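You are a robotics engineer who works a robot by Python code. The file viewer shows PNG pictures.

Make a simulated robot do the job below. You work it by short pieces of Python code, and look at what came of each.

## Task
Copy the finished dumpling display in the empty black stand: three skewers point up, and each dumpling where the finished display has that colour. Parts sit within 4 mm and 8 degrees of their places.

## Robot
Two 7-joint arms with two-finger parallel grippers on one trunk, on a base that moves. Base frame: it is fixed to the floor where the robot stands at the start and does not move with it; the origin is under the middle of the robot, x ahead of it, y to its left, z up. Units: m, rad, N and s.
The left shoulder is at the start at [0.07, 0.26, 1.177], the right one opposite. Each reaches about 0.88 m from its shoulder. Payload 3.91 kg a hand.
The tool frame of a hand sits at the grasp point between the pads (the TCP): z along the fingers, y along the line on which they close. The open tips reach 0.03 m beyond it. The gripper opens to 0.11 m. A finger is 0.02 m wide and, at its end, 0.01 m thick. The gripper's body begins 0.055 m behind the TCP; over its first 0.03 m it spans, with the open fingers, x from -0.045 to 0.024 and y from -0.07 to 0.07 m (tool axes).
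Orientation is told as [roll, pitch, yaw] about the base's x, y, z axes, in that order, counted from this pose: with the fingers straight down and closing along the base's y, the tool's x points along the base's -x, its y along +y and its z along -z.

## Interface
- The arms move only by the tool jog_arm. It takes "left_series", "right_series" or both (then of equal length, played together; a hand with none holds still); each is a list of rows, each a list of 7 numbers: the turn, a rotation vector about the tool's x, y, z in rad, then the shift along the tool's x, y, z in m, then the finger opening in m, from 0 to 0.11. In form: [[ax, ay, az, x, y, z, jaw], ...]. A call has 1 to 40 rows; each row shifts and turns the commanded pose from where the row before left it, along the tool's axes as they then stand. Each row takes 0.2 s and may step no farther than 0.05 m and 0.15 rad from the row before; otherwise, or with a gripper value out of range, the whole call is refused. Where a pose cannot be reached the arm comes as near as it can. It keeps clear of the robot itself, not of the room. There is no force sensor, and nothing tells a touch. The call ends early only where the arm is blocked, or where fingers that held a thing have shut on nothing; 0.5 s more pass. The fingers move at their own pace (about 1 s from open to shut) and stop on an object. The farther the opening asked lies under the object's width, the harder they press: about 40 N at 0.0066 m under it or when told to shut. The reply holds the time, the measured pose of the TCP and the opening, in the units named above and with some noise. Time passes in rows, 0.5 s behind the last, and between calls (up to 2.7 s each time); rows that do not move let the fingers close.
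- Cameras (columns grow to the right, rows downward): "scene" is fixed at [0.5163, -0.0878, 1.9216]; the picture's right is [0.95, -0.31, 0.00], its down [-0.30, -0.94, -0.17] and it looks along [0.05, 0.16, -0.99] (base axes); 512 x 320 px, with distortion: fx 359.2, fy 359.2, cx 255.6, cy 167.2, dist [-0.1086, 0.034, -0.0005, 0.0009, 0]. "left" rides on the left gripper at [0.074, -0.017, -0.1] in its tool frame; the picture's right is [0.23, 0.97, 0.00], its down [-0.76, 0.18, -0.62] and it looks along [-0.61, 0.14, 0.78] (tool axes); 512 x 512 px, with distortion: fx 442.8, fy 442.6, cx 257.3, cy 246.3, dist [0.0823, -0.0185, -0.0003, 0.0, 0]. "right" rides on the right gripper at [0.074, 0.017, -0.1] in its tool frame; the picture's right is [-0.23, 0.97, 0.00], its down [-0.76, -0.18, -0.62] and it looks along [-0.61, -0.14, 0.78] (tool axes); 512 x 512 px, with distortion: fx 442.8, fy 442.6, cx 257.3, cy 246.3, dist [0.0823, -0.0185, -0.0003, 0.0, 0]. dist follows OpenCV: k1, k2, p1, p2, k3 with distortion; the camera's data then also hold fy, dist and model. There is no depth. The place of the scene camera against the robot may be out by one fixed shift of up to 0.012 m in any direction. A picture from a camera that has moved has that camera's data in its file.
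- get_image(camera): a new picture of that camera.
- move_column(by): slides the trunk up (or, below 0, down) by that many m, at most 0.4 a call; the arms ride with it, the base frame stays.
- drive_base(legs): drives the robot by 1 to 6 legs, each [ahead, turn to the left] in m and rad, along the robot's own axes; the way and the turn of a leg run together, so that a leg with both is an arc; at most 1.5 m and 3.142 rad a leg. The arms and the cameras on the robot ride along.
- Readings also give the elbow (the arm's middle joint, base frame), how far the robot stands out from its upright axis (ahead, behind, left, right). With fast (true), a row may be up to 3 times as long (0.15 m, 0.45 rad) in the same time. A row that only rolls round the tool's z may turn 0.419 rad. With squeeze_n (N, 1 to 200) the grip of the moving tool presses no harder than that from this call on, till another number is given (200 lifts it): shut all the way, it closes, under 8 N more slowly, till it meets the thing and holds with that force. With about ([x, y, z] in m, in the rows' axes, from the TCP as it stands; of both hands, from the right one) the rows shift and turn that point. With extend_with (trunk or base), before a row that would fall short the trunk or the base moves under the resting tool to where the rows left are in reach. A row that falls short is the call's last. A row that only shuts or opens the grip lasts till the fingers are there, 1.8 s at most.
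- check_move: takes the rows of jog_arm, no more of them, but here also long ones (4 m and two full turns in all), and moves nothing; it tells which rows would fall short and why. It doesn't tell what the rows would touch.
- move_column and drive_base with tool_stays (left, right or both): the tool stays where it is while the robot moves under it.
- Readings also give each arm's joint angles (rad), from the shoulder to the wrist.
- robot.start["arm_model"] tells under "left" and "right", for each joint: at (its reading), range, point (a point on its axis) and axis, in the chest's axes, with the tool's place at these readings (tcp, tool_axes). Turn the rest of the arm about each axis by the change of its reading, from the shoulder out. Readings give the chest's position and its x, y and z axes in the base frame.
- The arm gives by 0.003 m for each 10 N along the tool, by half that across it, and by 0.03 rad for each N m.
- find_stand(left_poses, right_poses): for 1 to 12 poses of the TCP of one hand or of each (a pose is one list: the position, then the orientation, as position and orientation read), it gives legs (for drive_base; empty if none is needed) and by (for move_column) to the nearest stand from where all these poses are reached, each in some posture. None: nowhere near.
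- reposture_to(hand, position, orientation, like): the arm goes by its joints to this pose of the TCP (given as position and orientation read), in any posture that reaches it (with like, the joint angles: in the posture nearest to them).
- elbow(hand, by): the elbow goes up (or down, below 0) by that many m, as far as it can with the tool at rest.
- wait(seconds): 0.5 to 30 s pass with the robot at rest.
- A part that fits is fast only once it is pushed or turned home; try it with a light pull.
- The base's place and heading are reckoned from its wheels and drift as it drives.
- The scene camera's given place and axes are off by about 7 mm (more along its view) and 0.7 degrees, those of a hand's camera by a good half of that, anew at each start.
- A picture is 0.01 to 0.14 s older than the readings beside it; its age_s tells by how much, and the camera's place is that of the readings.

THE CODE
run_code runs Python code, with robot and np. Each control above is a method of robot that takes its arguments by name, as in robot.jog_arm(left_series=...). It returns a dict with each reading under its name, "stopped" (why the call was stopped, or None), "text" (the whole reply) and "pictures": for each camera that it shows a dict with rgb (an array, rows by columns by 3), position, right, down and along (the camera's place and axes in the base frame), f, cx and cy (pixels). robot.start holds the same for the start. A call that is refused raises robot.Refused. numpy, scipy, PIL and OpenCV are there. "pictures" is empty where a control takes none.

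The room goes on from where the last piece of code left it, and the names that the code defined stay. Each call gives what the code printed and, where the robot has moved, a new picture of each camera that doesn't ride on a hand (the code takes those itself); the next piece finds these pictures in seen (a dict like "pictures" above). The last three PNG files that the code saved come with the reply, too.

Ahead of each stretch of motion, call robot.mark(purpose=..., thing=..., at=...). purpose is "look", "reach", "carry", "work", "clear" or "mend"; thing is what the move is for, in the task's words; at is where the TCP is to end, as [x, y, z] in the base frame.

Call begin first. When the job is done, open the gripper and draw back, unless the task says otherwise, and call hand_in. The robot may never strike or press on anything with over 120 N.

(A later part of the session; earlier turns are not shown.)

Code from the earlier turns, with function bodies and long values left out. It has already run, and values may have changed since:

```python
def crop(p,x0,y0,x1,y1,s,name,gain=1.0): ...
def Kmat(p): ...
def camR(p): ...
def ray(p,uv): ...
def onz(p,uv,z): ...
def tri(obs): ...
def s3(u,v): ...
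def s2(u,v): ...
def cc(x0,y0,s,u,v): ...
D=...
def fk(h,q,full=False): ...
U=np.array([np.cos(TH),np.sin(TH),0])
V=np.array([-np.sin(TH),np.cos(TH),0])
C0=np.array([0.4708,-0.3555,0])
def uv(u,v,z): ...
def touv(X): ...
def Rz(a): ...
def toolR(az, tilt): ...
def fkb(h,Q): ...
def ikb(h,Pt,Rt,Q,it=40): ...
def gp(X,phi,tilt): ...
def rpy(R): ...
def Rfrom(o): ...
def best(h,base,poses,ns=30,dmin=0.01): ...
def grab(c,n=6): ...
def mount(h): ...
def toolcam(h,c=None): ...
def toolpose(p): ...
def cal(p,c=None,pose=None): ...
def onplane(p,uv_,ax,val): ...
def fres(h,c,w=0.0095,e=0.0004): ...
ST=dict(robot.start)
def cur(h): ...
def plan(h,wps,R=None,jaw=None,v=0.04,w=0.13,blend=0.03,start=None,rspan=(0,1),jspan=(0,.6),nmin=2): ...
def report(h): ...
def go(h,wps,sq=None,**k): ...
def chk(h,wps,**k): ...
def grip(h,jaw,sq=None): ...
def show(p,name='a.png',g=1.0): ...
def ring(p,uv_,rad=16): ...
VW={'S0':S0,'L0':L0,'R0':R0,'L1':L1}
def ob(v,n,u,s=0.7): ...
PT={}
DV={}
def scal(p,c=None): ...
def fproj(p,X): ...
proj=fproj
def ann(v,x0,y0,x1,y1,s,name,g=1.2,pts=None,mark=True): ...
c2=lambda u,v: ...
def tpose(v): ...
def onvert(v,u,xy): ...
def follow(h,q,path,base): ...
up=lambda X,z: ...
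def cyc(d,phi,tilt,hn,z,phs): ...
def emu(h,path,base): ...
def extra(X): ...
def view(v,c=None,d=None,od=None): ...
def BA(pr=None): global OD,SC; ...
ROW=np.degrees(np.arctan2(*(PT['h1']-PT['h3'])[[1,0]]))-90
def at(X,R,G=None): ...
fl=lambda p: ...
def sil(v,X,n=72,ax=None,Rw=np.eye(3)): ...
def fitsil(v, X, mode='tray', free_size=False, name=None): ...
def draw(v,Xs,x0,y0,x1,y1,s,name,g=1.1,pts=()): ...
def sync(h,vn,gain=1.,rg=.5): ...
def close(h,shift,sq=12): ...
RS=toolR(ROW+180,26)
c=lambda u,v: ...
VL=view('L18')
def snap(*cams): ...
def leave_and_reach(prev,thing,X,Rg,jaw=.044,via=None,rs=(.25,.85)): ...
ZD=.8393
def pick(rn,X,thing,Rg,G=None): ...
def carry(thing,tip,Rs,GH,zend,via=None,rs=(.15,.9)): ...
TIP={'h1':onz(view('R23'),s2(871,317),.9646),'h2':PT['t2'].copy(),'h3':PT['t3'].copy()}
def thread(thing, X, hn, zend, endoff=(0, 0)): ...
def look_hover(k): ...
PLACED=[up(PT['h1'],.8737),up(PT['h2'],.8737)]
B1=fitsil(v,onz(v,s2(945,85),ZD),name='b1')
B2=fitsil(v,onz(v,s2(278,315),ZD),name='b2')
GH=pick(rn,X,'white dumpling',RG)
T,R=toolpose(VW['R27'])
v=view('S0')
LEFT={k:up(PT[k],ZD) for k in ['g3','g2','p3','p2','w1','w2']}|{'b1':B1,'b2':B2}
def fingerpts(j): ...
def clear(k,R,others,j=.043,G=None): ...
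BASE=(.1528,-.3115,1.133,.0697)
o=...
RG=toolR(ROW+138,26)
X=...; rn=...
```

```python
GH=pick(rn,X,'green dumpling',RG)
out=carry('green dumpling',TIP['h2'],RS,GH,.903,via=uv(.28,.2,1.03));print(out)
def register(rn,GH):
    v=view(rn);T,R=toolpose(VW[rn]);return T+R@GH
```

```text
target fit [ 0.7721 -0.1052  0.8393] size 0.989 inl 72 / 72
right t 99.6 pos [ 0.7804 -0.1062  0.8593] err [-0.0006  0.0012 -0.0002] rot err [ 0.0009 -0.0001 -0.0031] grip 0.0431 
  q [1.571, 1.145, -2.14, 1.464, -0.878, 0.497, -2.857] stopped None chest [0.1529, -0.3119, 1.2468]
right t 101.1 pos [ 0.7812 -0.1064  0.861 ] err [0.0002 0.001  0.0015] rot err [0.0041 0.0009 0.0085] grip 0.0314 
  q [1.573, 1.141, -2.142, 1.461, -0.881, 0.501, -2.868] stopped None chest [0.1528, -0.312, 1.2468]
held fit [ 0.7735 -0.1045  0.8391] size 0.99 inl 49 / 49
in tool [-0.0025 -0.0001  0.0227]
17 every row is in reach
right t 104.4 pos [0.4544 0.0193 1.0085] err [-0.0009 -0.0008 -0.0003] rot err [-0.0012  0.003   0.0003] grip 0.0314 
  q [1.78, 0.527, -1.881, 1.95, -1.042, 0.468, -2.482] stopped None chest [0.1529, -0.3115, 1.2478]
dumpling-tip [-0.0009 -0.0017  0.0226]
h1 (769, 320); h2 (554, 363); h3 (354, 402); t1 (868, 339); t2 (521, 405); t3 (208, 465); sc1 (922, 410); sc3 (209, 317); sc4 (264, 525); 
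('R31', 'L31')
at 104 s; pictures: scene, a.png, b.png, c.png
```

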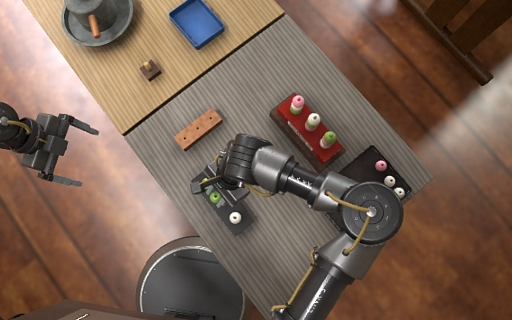

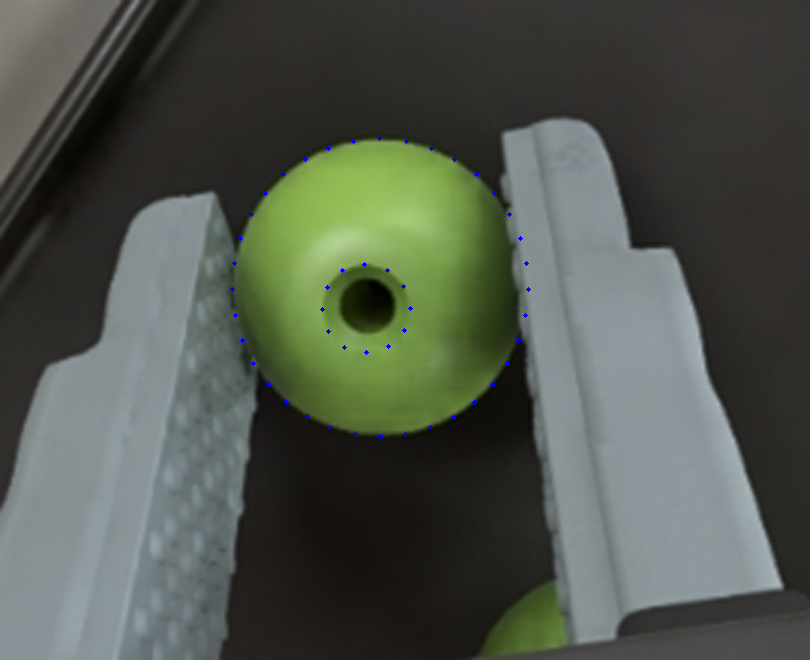

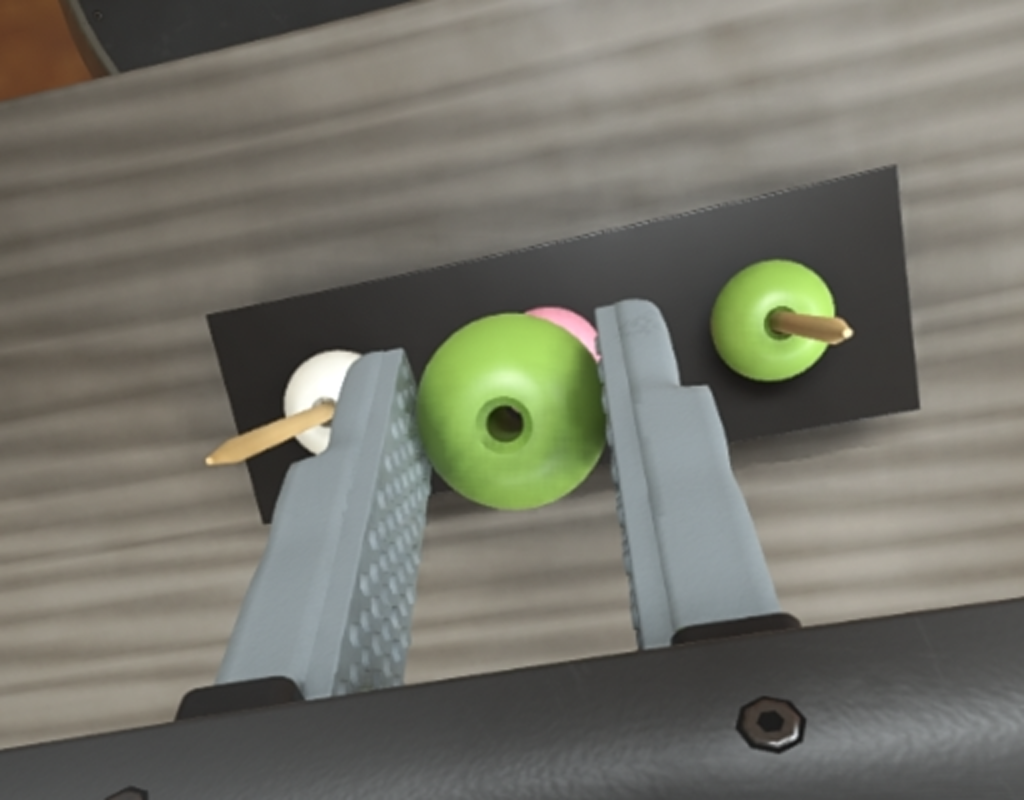

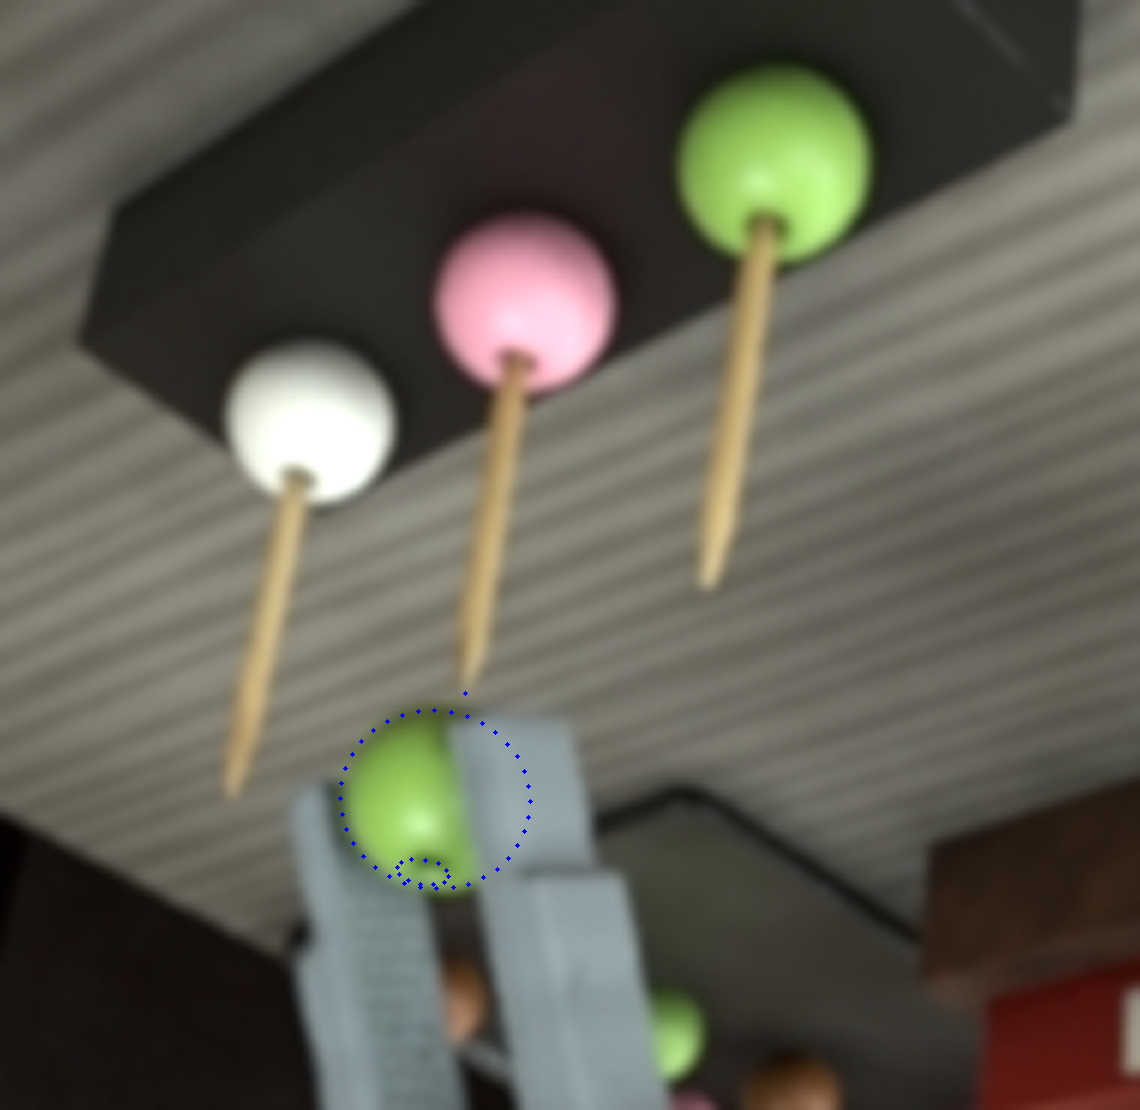

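```python
def register(rn,GH,obs):
    v=view(rn);d=np.mean([PT[k]-onz(v,s2(*u),PT[k][2]) for k,u in obs.items()],0)*.8;DV[rn]=np.r_[d,0,0,0]
    T,R=tpose(rn);print('reg',d);return T+R@GH
X=register('R31',GH,{'sc3':(206,315),'sc4':(262,524),'sc1':(920,408)})
v=view('R31');TIP['h1']=onz(v,s2(847,332),.9646);TIP['h3']=onz(v,s2(210,461),.9644);print({k:TIP[k]-PT[k] for k in TIP})
print(thread('green dumpling',X,'h2',.9032))
```

```text
reg [0.0003 0.0007 0.    ]
{'h1': array([-0.0002, -0.0037,  0.1055]), 'h2': array([-0.001 ,  0.0023,  0.1056]), 'h3': array([-0.0006,  0.0012,  0.1055])}
right t 106.9 pos [0.4563 0.0185 0.9245] err [-0.0007 -0.0003 -0.0003] rot err [-0.0029  0.0023  0.0011] grip 0.0314 
  q [1.618, 0.501, -1.951, 1.864, -0.984, 0.335, -2.587] stopped None chest [0.1528, -0.3113, 1.2478]
h1 (837, 323); h2 (528, 384); h3 (248, 436); sc3 (41, 316); sc4 (130, 605); toph2 (436, 490); 
('R32', 'L32')
at 107 s; pictures: scene, b.png, c.png
```

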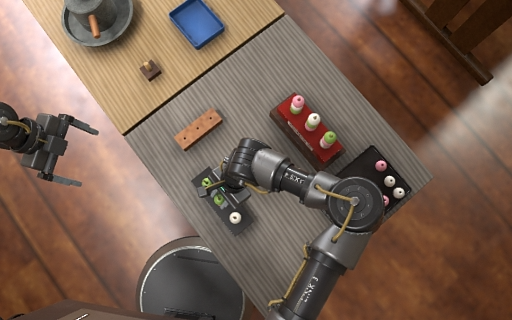

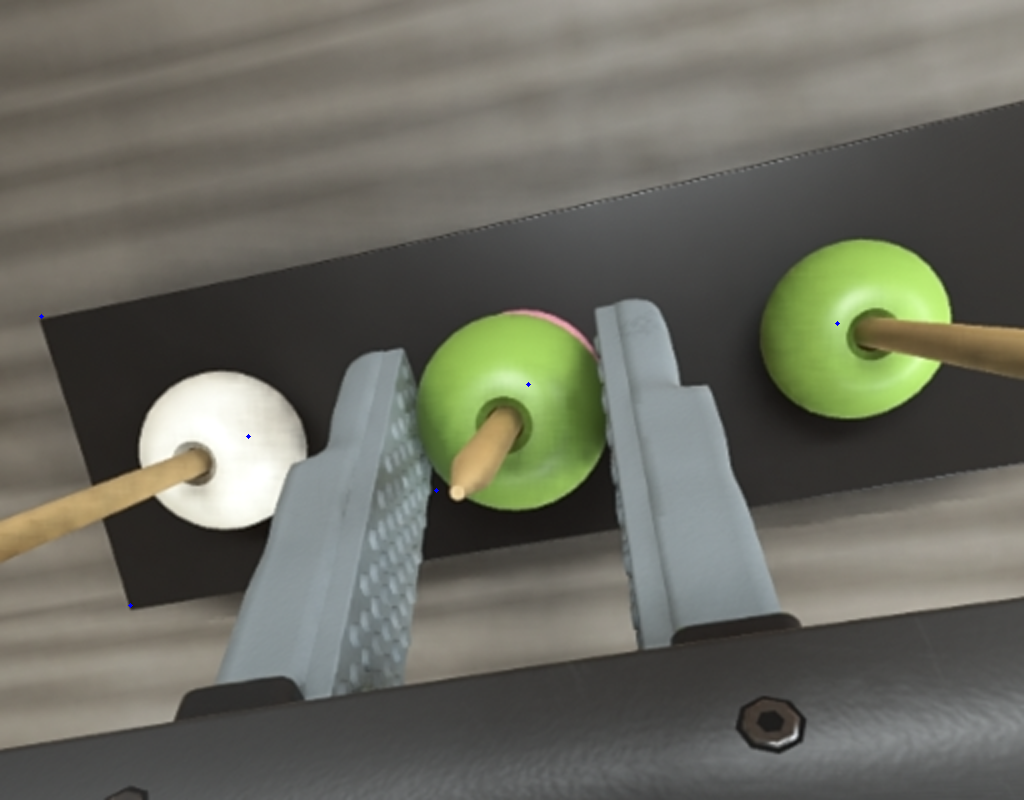

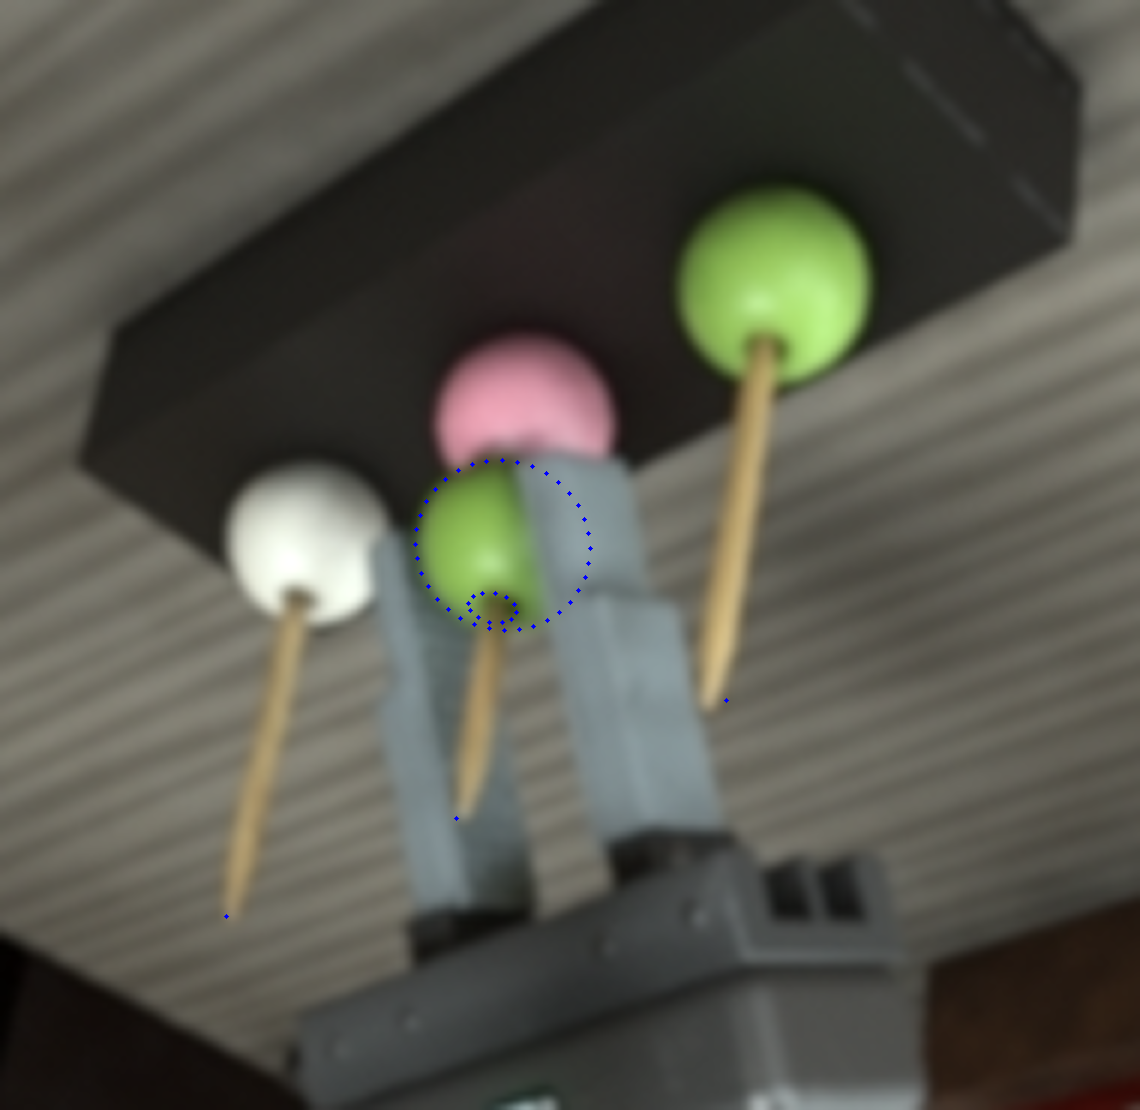

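```python
PLACED.append(up(PT['h2'],.903));TIP['h2']=onz(view('R32'),s2(457,492),.9646);print(TIP['h2']-PT['h2'])
RG=toolR(ROW+114,26)
if leave_and_reach('green dumpling','pink dumpling',up(PT['p3'],ZD),RG,jaw=.041,via=uv(.35,.13,1.03),rs=(.22,.8)): rn,X=look_hover('p3')
```

```text
[-0.0002  0.0022  0.1056]
right t 107.7 pos [0.4569 0.0184 0.9249] err [-0.0001 -0.0004  0.0001] rot err [-0.0012  0.003   0.0003] grip 0.0415 
  q [1.62, 0.503, -1.951, 1.864, -0.984, 0.335, -2.59] stopped None chest [0.1529, -0.3114, 1.2478]
20 every row is in reach
right t 111.8 pos [ 0.9145 -0.1361  0.8963] err [-0.0005  0.0001  0.0008] rot err [ 0.0008 -0.0005  0.0057] grip 0.0415 
  q [1.595, 1.162, -2.138, 1.021, -0.951, 0.721, -2.82] stopped None chest [0.1531, -0.3117, 1.2451]
p3 fit [ 0.9105 -0.1277  0.8393] size 0.983 inl 62 / 62
shift [0.0018 0.0024 0.    ]
at 112 s; pictures: scene, a.png, b.png, c.png
```

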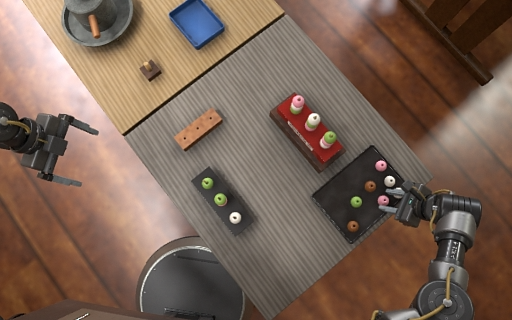

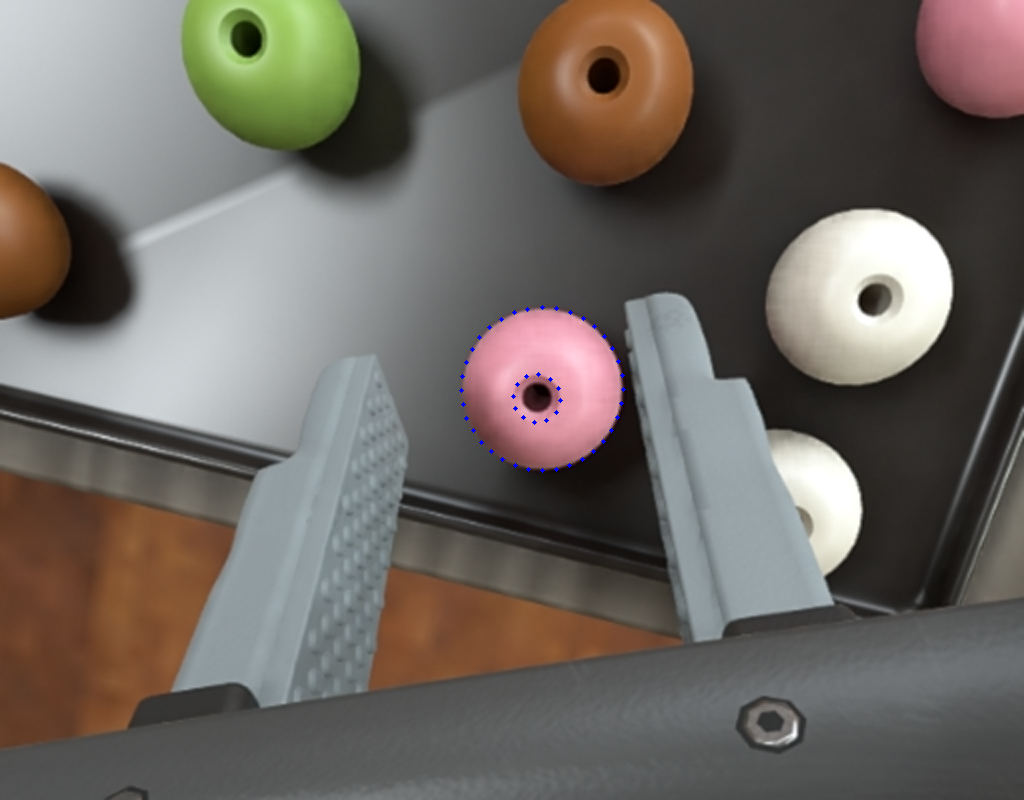

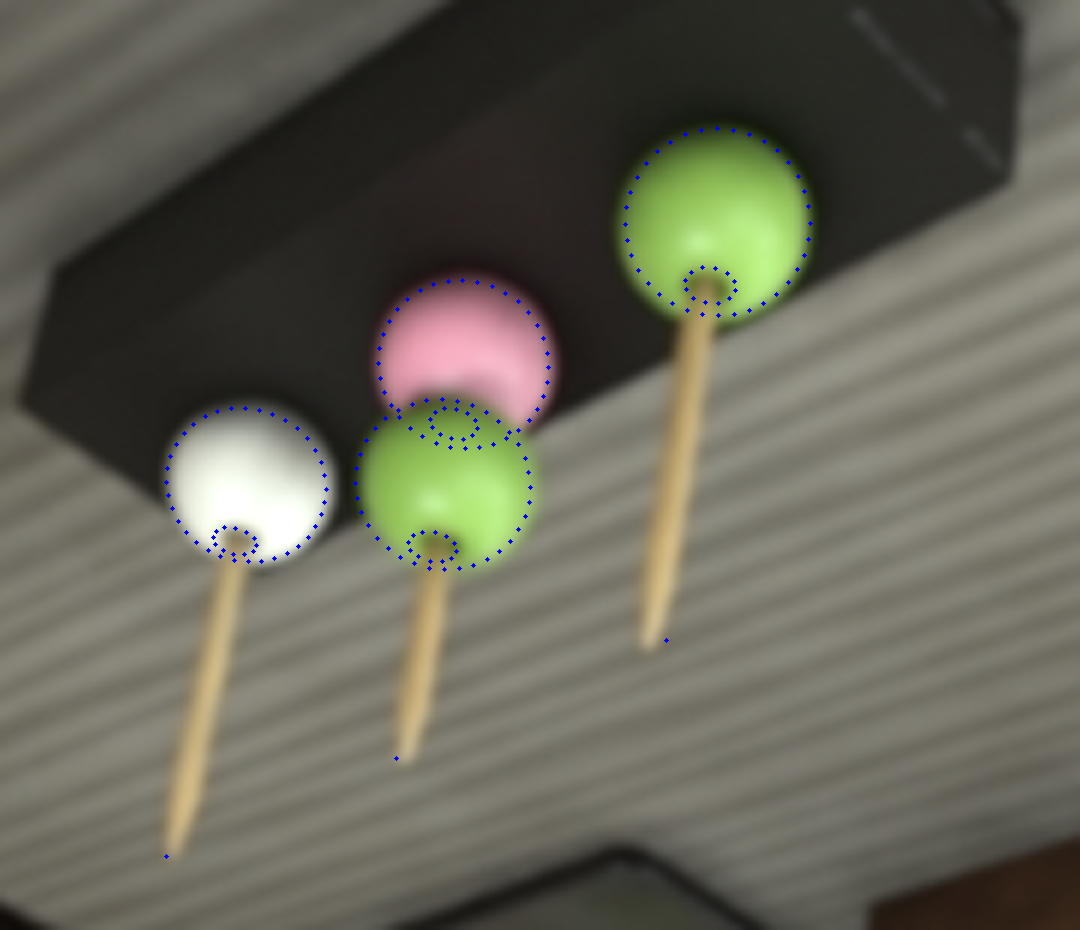

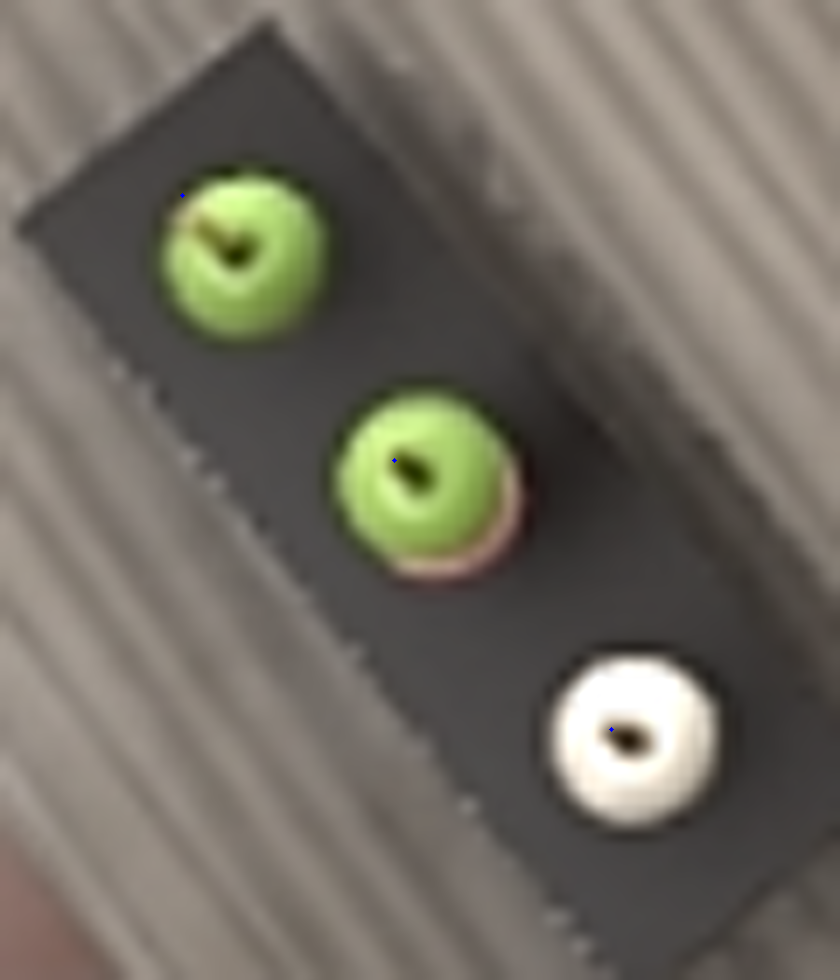

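```python
v=view(rn);RN33=rn
for k in ['w1','w2','g2']:
    Y=fitsil(v,up(PT[k],ZD),name=k);print(touv(Y),Y-PT[k]);PT[k]=(Y+up(PT[k],ZD))/2 if k=='g2' else Y
print('rim foot',[touv(onz(v,s2(*u),.825))[:2] for u in [(922,590),(1020,320),(600,535),(880,603)]],'outer',[touv(onz(v,s2(*u),.832))[:2] for u in [(960,600),(1022,440),(600,568)]])
GH=pick(rn,X,'pink dumpling',RG)
out=carry('pink dumpling',TIP['h3'],RS,GH,.903,via=uv(.31,.15,1.03),rs=(.25,.92));print(out)
```

```text
w1 fit [ 0.9496 -0.0789  0.8393] size 0.988 inl 72 / 72
[0.547  0.0809 0.8393] [0.0009 0.0013 0.    ]
w2 fit [ 0.9636 -0.1203  0.8393] size 1.0 inl 31 / 31
[0.5448 0.0373 0.8393] [0.0004 0.0018 0.    ]
g2 fit [ 0.832  -0.1063  0.8393] size 1.0 inl 23 / 23
[0.4276 0.0988 0.8393] [0.002  0.0022 0.    ]
rim foot [array([0.5838, 0.025 ]), array([0.5829, 0.0844]), array([0.5128, 0.0191]), array([0.5764, 0.0198])] outer [array([0.5887, 0.0266]), array([0.5886, 0.0618]), array([0.5143, 0.0136])]
target fit [ 0.9105 -0.1277  0.8393] size 0.984 inl 62 / 62
right t 113.1 pos [ 0.9169 -0.1356  0.8606] err [-0.     -0.001   0.0011] rot err [ 0.0008 -0.0005  0.0057] grip 0.0415 
  q [1.475, 1.119, -2.126, 0.941, -0.852, 0.761, -2.808] stopped None chest [0.153, -0.3119, 1.2451]
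right t 114.5 pos [ 0.9172 -0.1357  0.8602] err [ 0.0003 -0.0011  0.0007] rot err [0.0002 0.0015 0.0016] grip 0.0303 
  q [1.473, 1.119, -2.124, 0.939, -0.85, 0.761, -2.803] stopped None chest [0.153, -0.3119, 1.2451]
held fit [ 0.9091 -0.1282  0.8386] size 0.987 inl 48 / 50
in tool [ 0.     -0.0001  0.0225]
19 every row is in reach
right t 118.2 pos [ 0.4831 -0.0397  1.0072] err [ 0.0011  0.0007 -0.0001] rot err [-0.0018 -0.0027  0.0046] grip 0.0303 
  q [1.806, 0.688, -1.911, 2.142, -1.04, 0.419, -2.471] stopped None chest [0.1525, -0.3124, 1.2466]
dumpling-tip [-0.0016 -0.0012  0.0233]
h1 (1011, 264); h2 (770, 313); h3 (554, 356); t2 (876, 328); t3 (522, 398); sc3 (407, 268); sc4 (453, 485); 
('R35', 'L35')
at 118 s; pictures: scene, a.png, b.png, c.png
```

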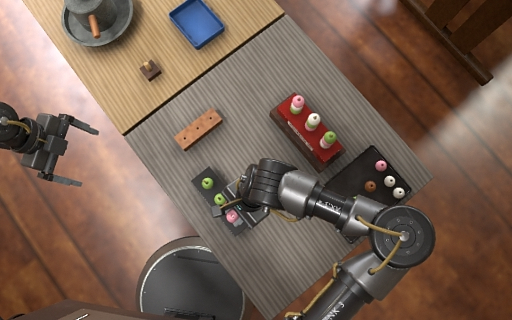

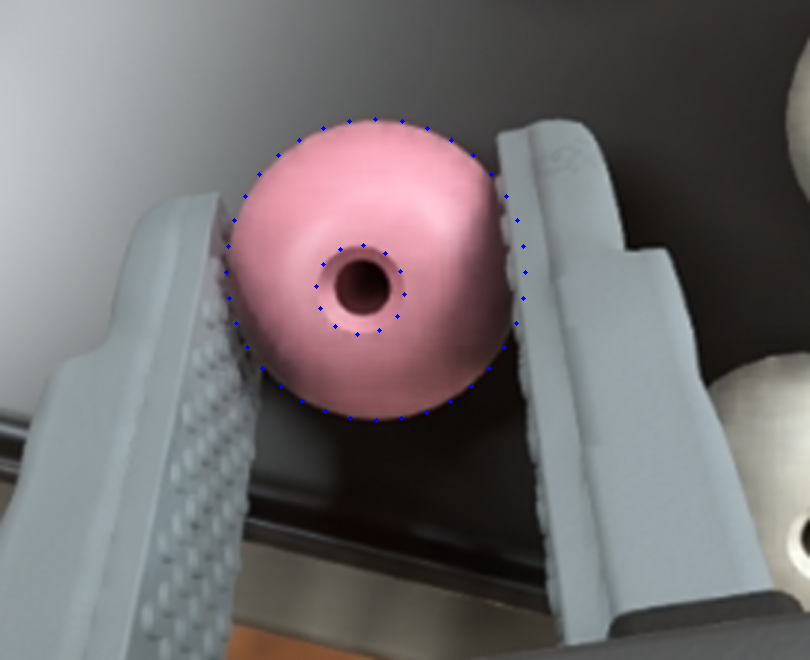

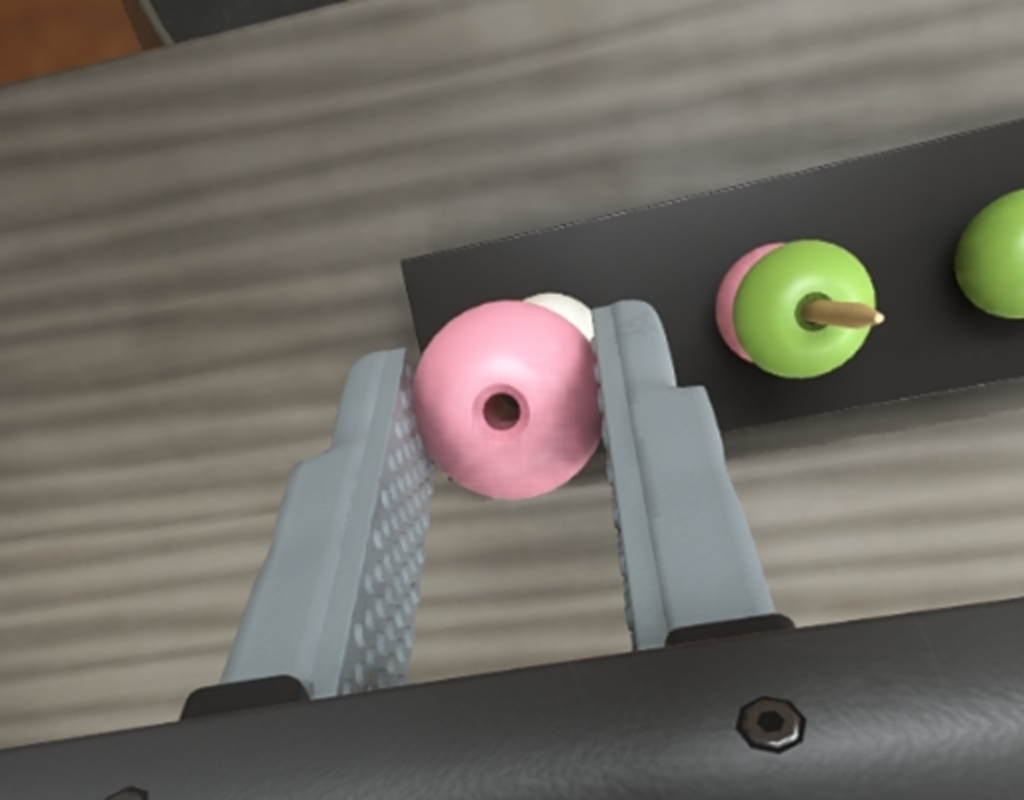

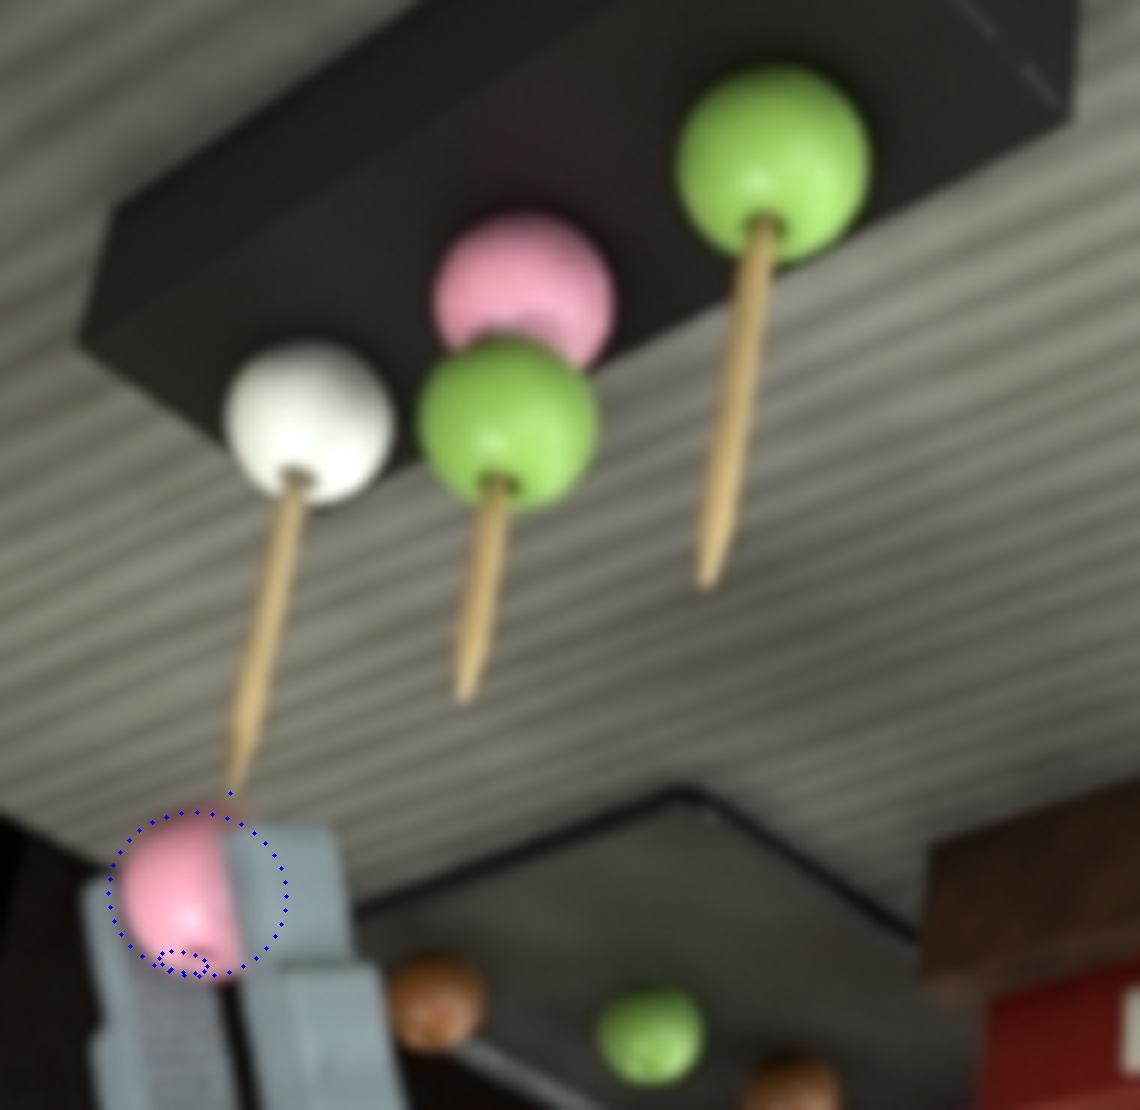

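```python
def register(rn,GH,obs,gain=.95):
    DV.pop(rn,None);v=view(rn);W=PT|{'tip'+k:TIP[k] for k in TIP};ds=[W[k]-onz(v,s2(*u),W[k][2]) for k,u in obs.items()];d=np.mean(ds,0)*gain;DV[rn]=np.r_[d,0,0,0]
    T,R=tpose(rn);print('reg',ds);return T+R@GH
X=register('R35',GH,{'sc3':(400,261),'tiph2':(879,318)});print(X-TIP['h3'],(proj(VL,X)[0]-[140,90]+.5)*6)
if np.linalg.norm((X-TIP['h3'])[:2])<.002: print(thread('pink dumpling',X,'h3',.903))
```

```text
reg [array([0.0016, 0.0024, 0.    ]), array([0.0018, 0.0021, 0.    ])]
[0.     0.0009 0.0233] [212.2821 898.2002]
right t 120.6 pos [ 0.4825 -0.0426  0.9244] err [-0.     -0.      0.0017] rot err [-0.0002 -0.002   0.0037] grip 0.0303 
  q [1.637, 0.66, -1.997, 2.058, -0.969, 0.26, -2.588] stopped None chest [0.1531, -0.3124, 1.248]
h2 (852, 312); h3 (538, 373); sc3 (328, 247); sc4 (398, 553); toph3 (459, 471); 
('R36', 'L36')
at 121 s; pictures: scene, b.png, c.png
```

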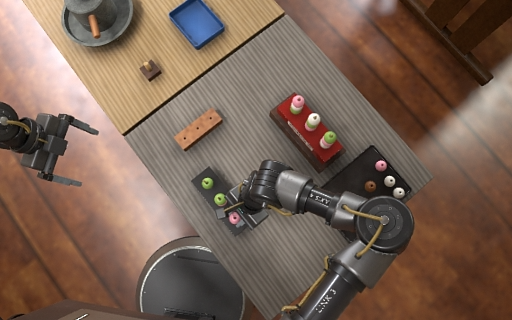

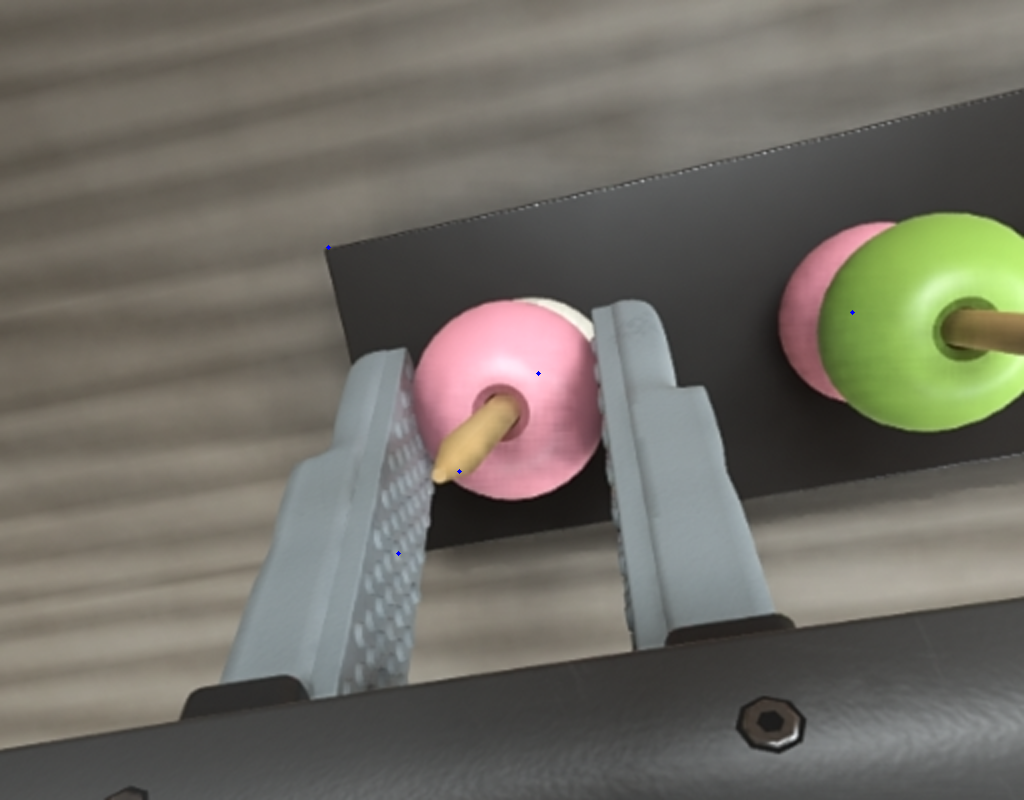

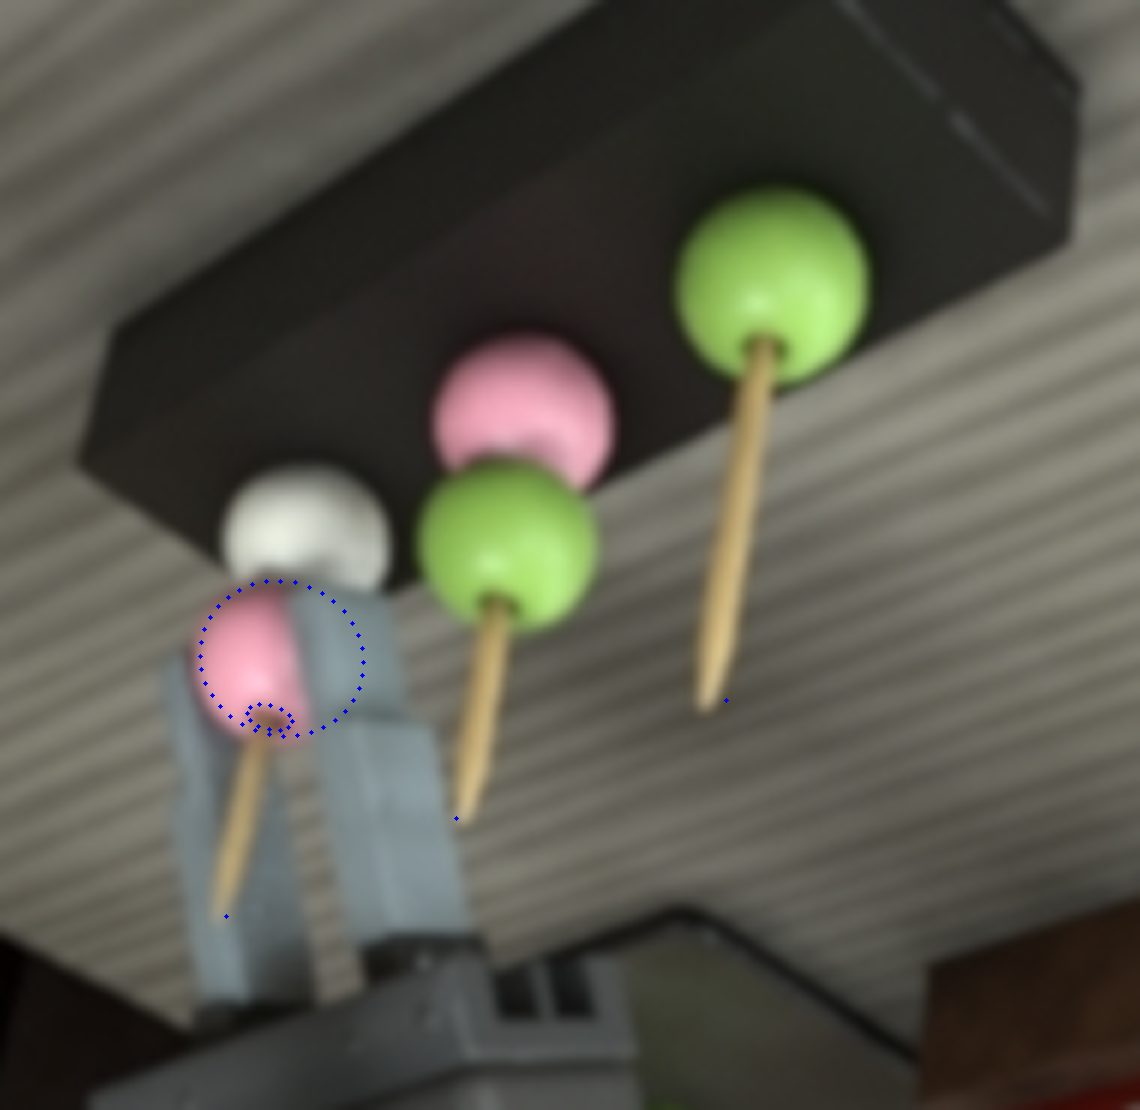

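```python
PLACED.append(up(PT['h3'],.903));register('R36',GH,{'sc3':(325,248)});TIP['h3']=onz(view('R36'),s2(438,476),.9644);print(TIP['h3']-PT['h3'])
RG=toolR(ROW+90,26)
if leave_and_reach('pink dumpling','white dumpling',up(PT['w2'],ZD),RG,jaw=.041,via=uv(.38,.12,1.03),rs=(.18,.85)): rn,X=look_hover('w2')
```

```text
reg [array([-0.0003,  0.0007,  0.    ])]
[ 0.0007 -0.0014  0.1055]
right t 121.2 pos [ 0.4834 -0.0434  0.9218] err [ 0.0009 -0.0008 -0.0009] rot err [-0.0002 -0.002   0.0037] grip 0.0413 
  q [1.634, 0.658, -1.998, 2.054, -0.967, 0.258, -2.592] stopped None chest [0.1533, -0.3122, 1.2479]
22 every row is in reach
right t 125.9 pos [ 0.9669 -0.1278  0.8962] err [0.     0.0006 0.0007] rot err [ 0.0024 -0.     -0.0004] grip 0.0413 
  q [1.532, 1.173, -2.079, 0.916, -0.806, 0.674, -2.426] stopped None chest [0.1535, -0.3121, 1.2462]
w2 fit [ 0.963  -0.1214  0.8393] size 0.998 inl 54 / 55
shift [-0.0006 -0.0011  0.    ]
at 126 s; pictures: scene, a.png, b.png, c.png
```

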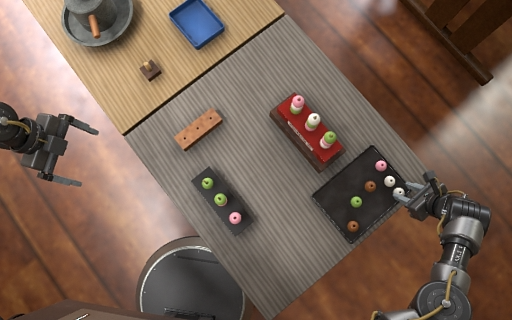

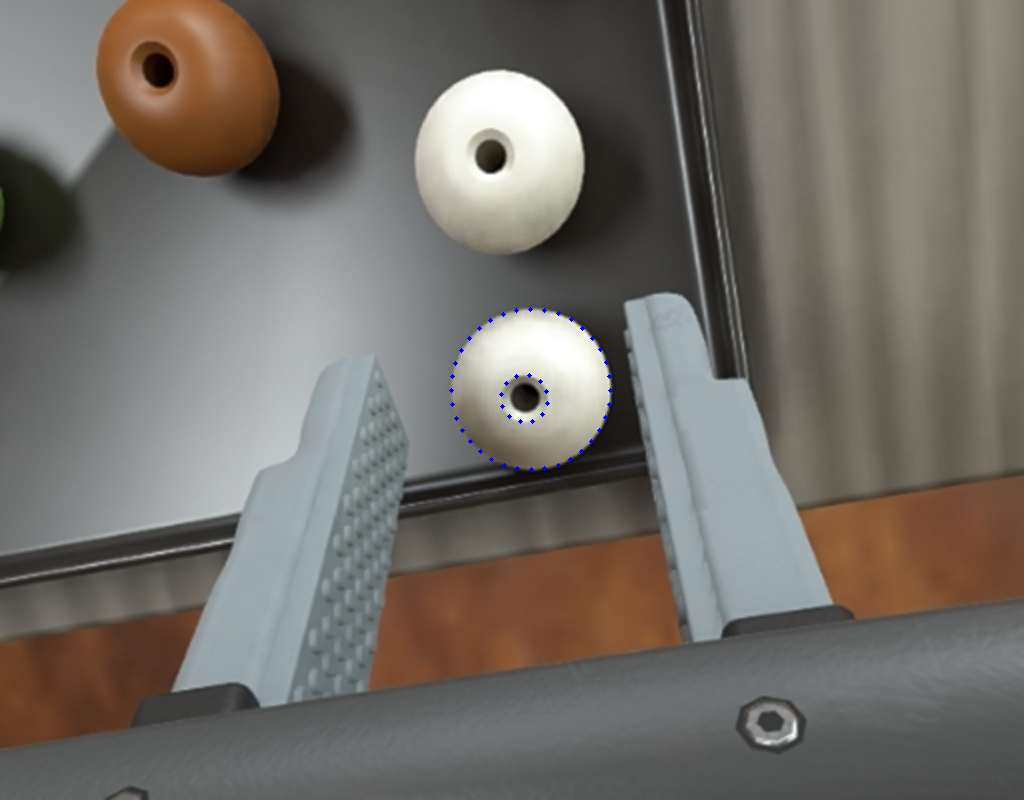

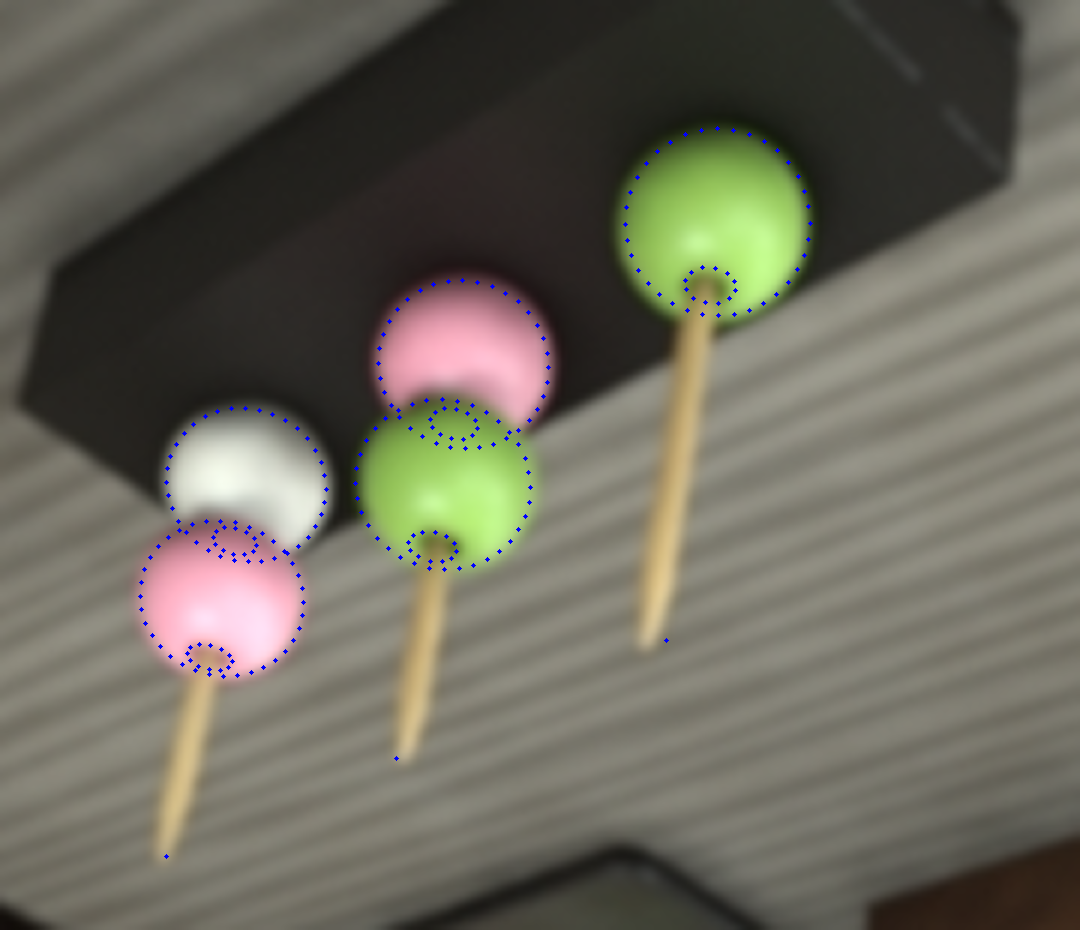

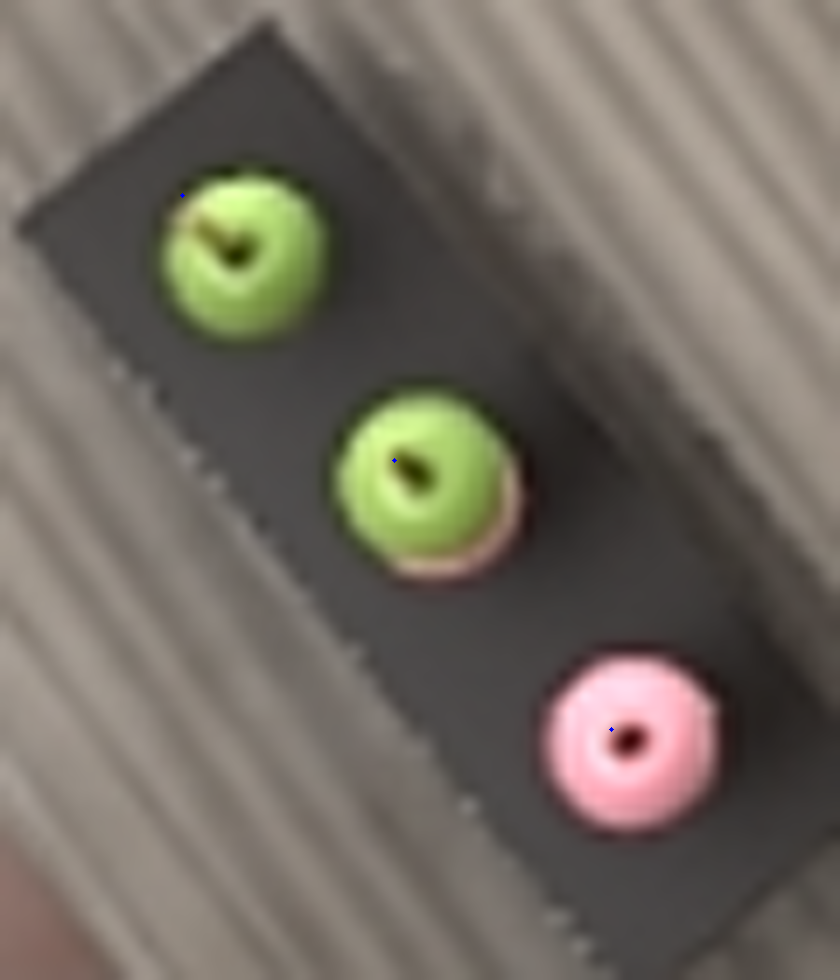

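```python
GH=pick(rn,X,'white dumpling',RG)
out=carry('white dumpling',TIP['h1'],RS,GH,.903,via=uv(.31,.17,1.03),rs=(.17,.92));print(out)
```

```text
target fit [ 0.963  -0.1215  0.8393] size 1.0 inl 54 / 55
right t 127.0 pos [ 0.9682 -0.1299  0.8586] err [ 0.0015 -0.0006 -0.0009] rot err [ 0.0024 -0.     -0.0004] grip 0.0413 
  q [1.407, 1.138, -2.053, 0.855, -0.703, 0.703, -2.4] stopped None chest [0.1535, -0.3124, 1.2462]
right t 128.4 pos [ 0.9678 -0.1294  0.8605] err [ 0.0011 -0.0001  0.001 ] rot err [-0.0043  0.0031  0.0022] grip 0.0317 
  q [1.41, 1.127, -2.061, 0.838, -0.712, 0.714, -2.402] stopped None chest [0.1534, -0.3123, 1.2462]
held fit [ 0.9643 -0.122   0.8394] size 0.994 inl 42 / 45
in tool [-0.0009 -0.0002  0.0232]
22 every row is in reach
right t 133.5 pos [0.4345 0.0751 1.0072] err [ 0.0012  0.0001 -0.0013] rot err [-0.004  -0.0046 -0.0011] grip 0.0317 
  q [1.791, 0.375, -1.925, 1.74, -1.014, 0.541, -2.519] stopped None chest [0.1533, -0.3122, 1.2461]
dumpling-tip [0.0013 0.0004 0.0214]
h1 (567, 348); h2 (365, 388); h3 (174, 425); t1 (538, 387); t2 (223, 446); sc1 (715, 435); sc3 (27, 342); sc4 (93, 546); 
('R39', 'L39')
at 134 s; pictures: scene, a.png, b.png, c.png
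```

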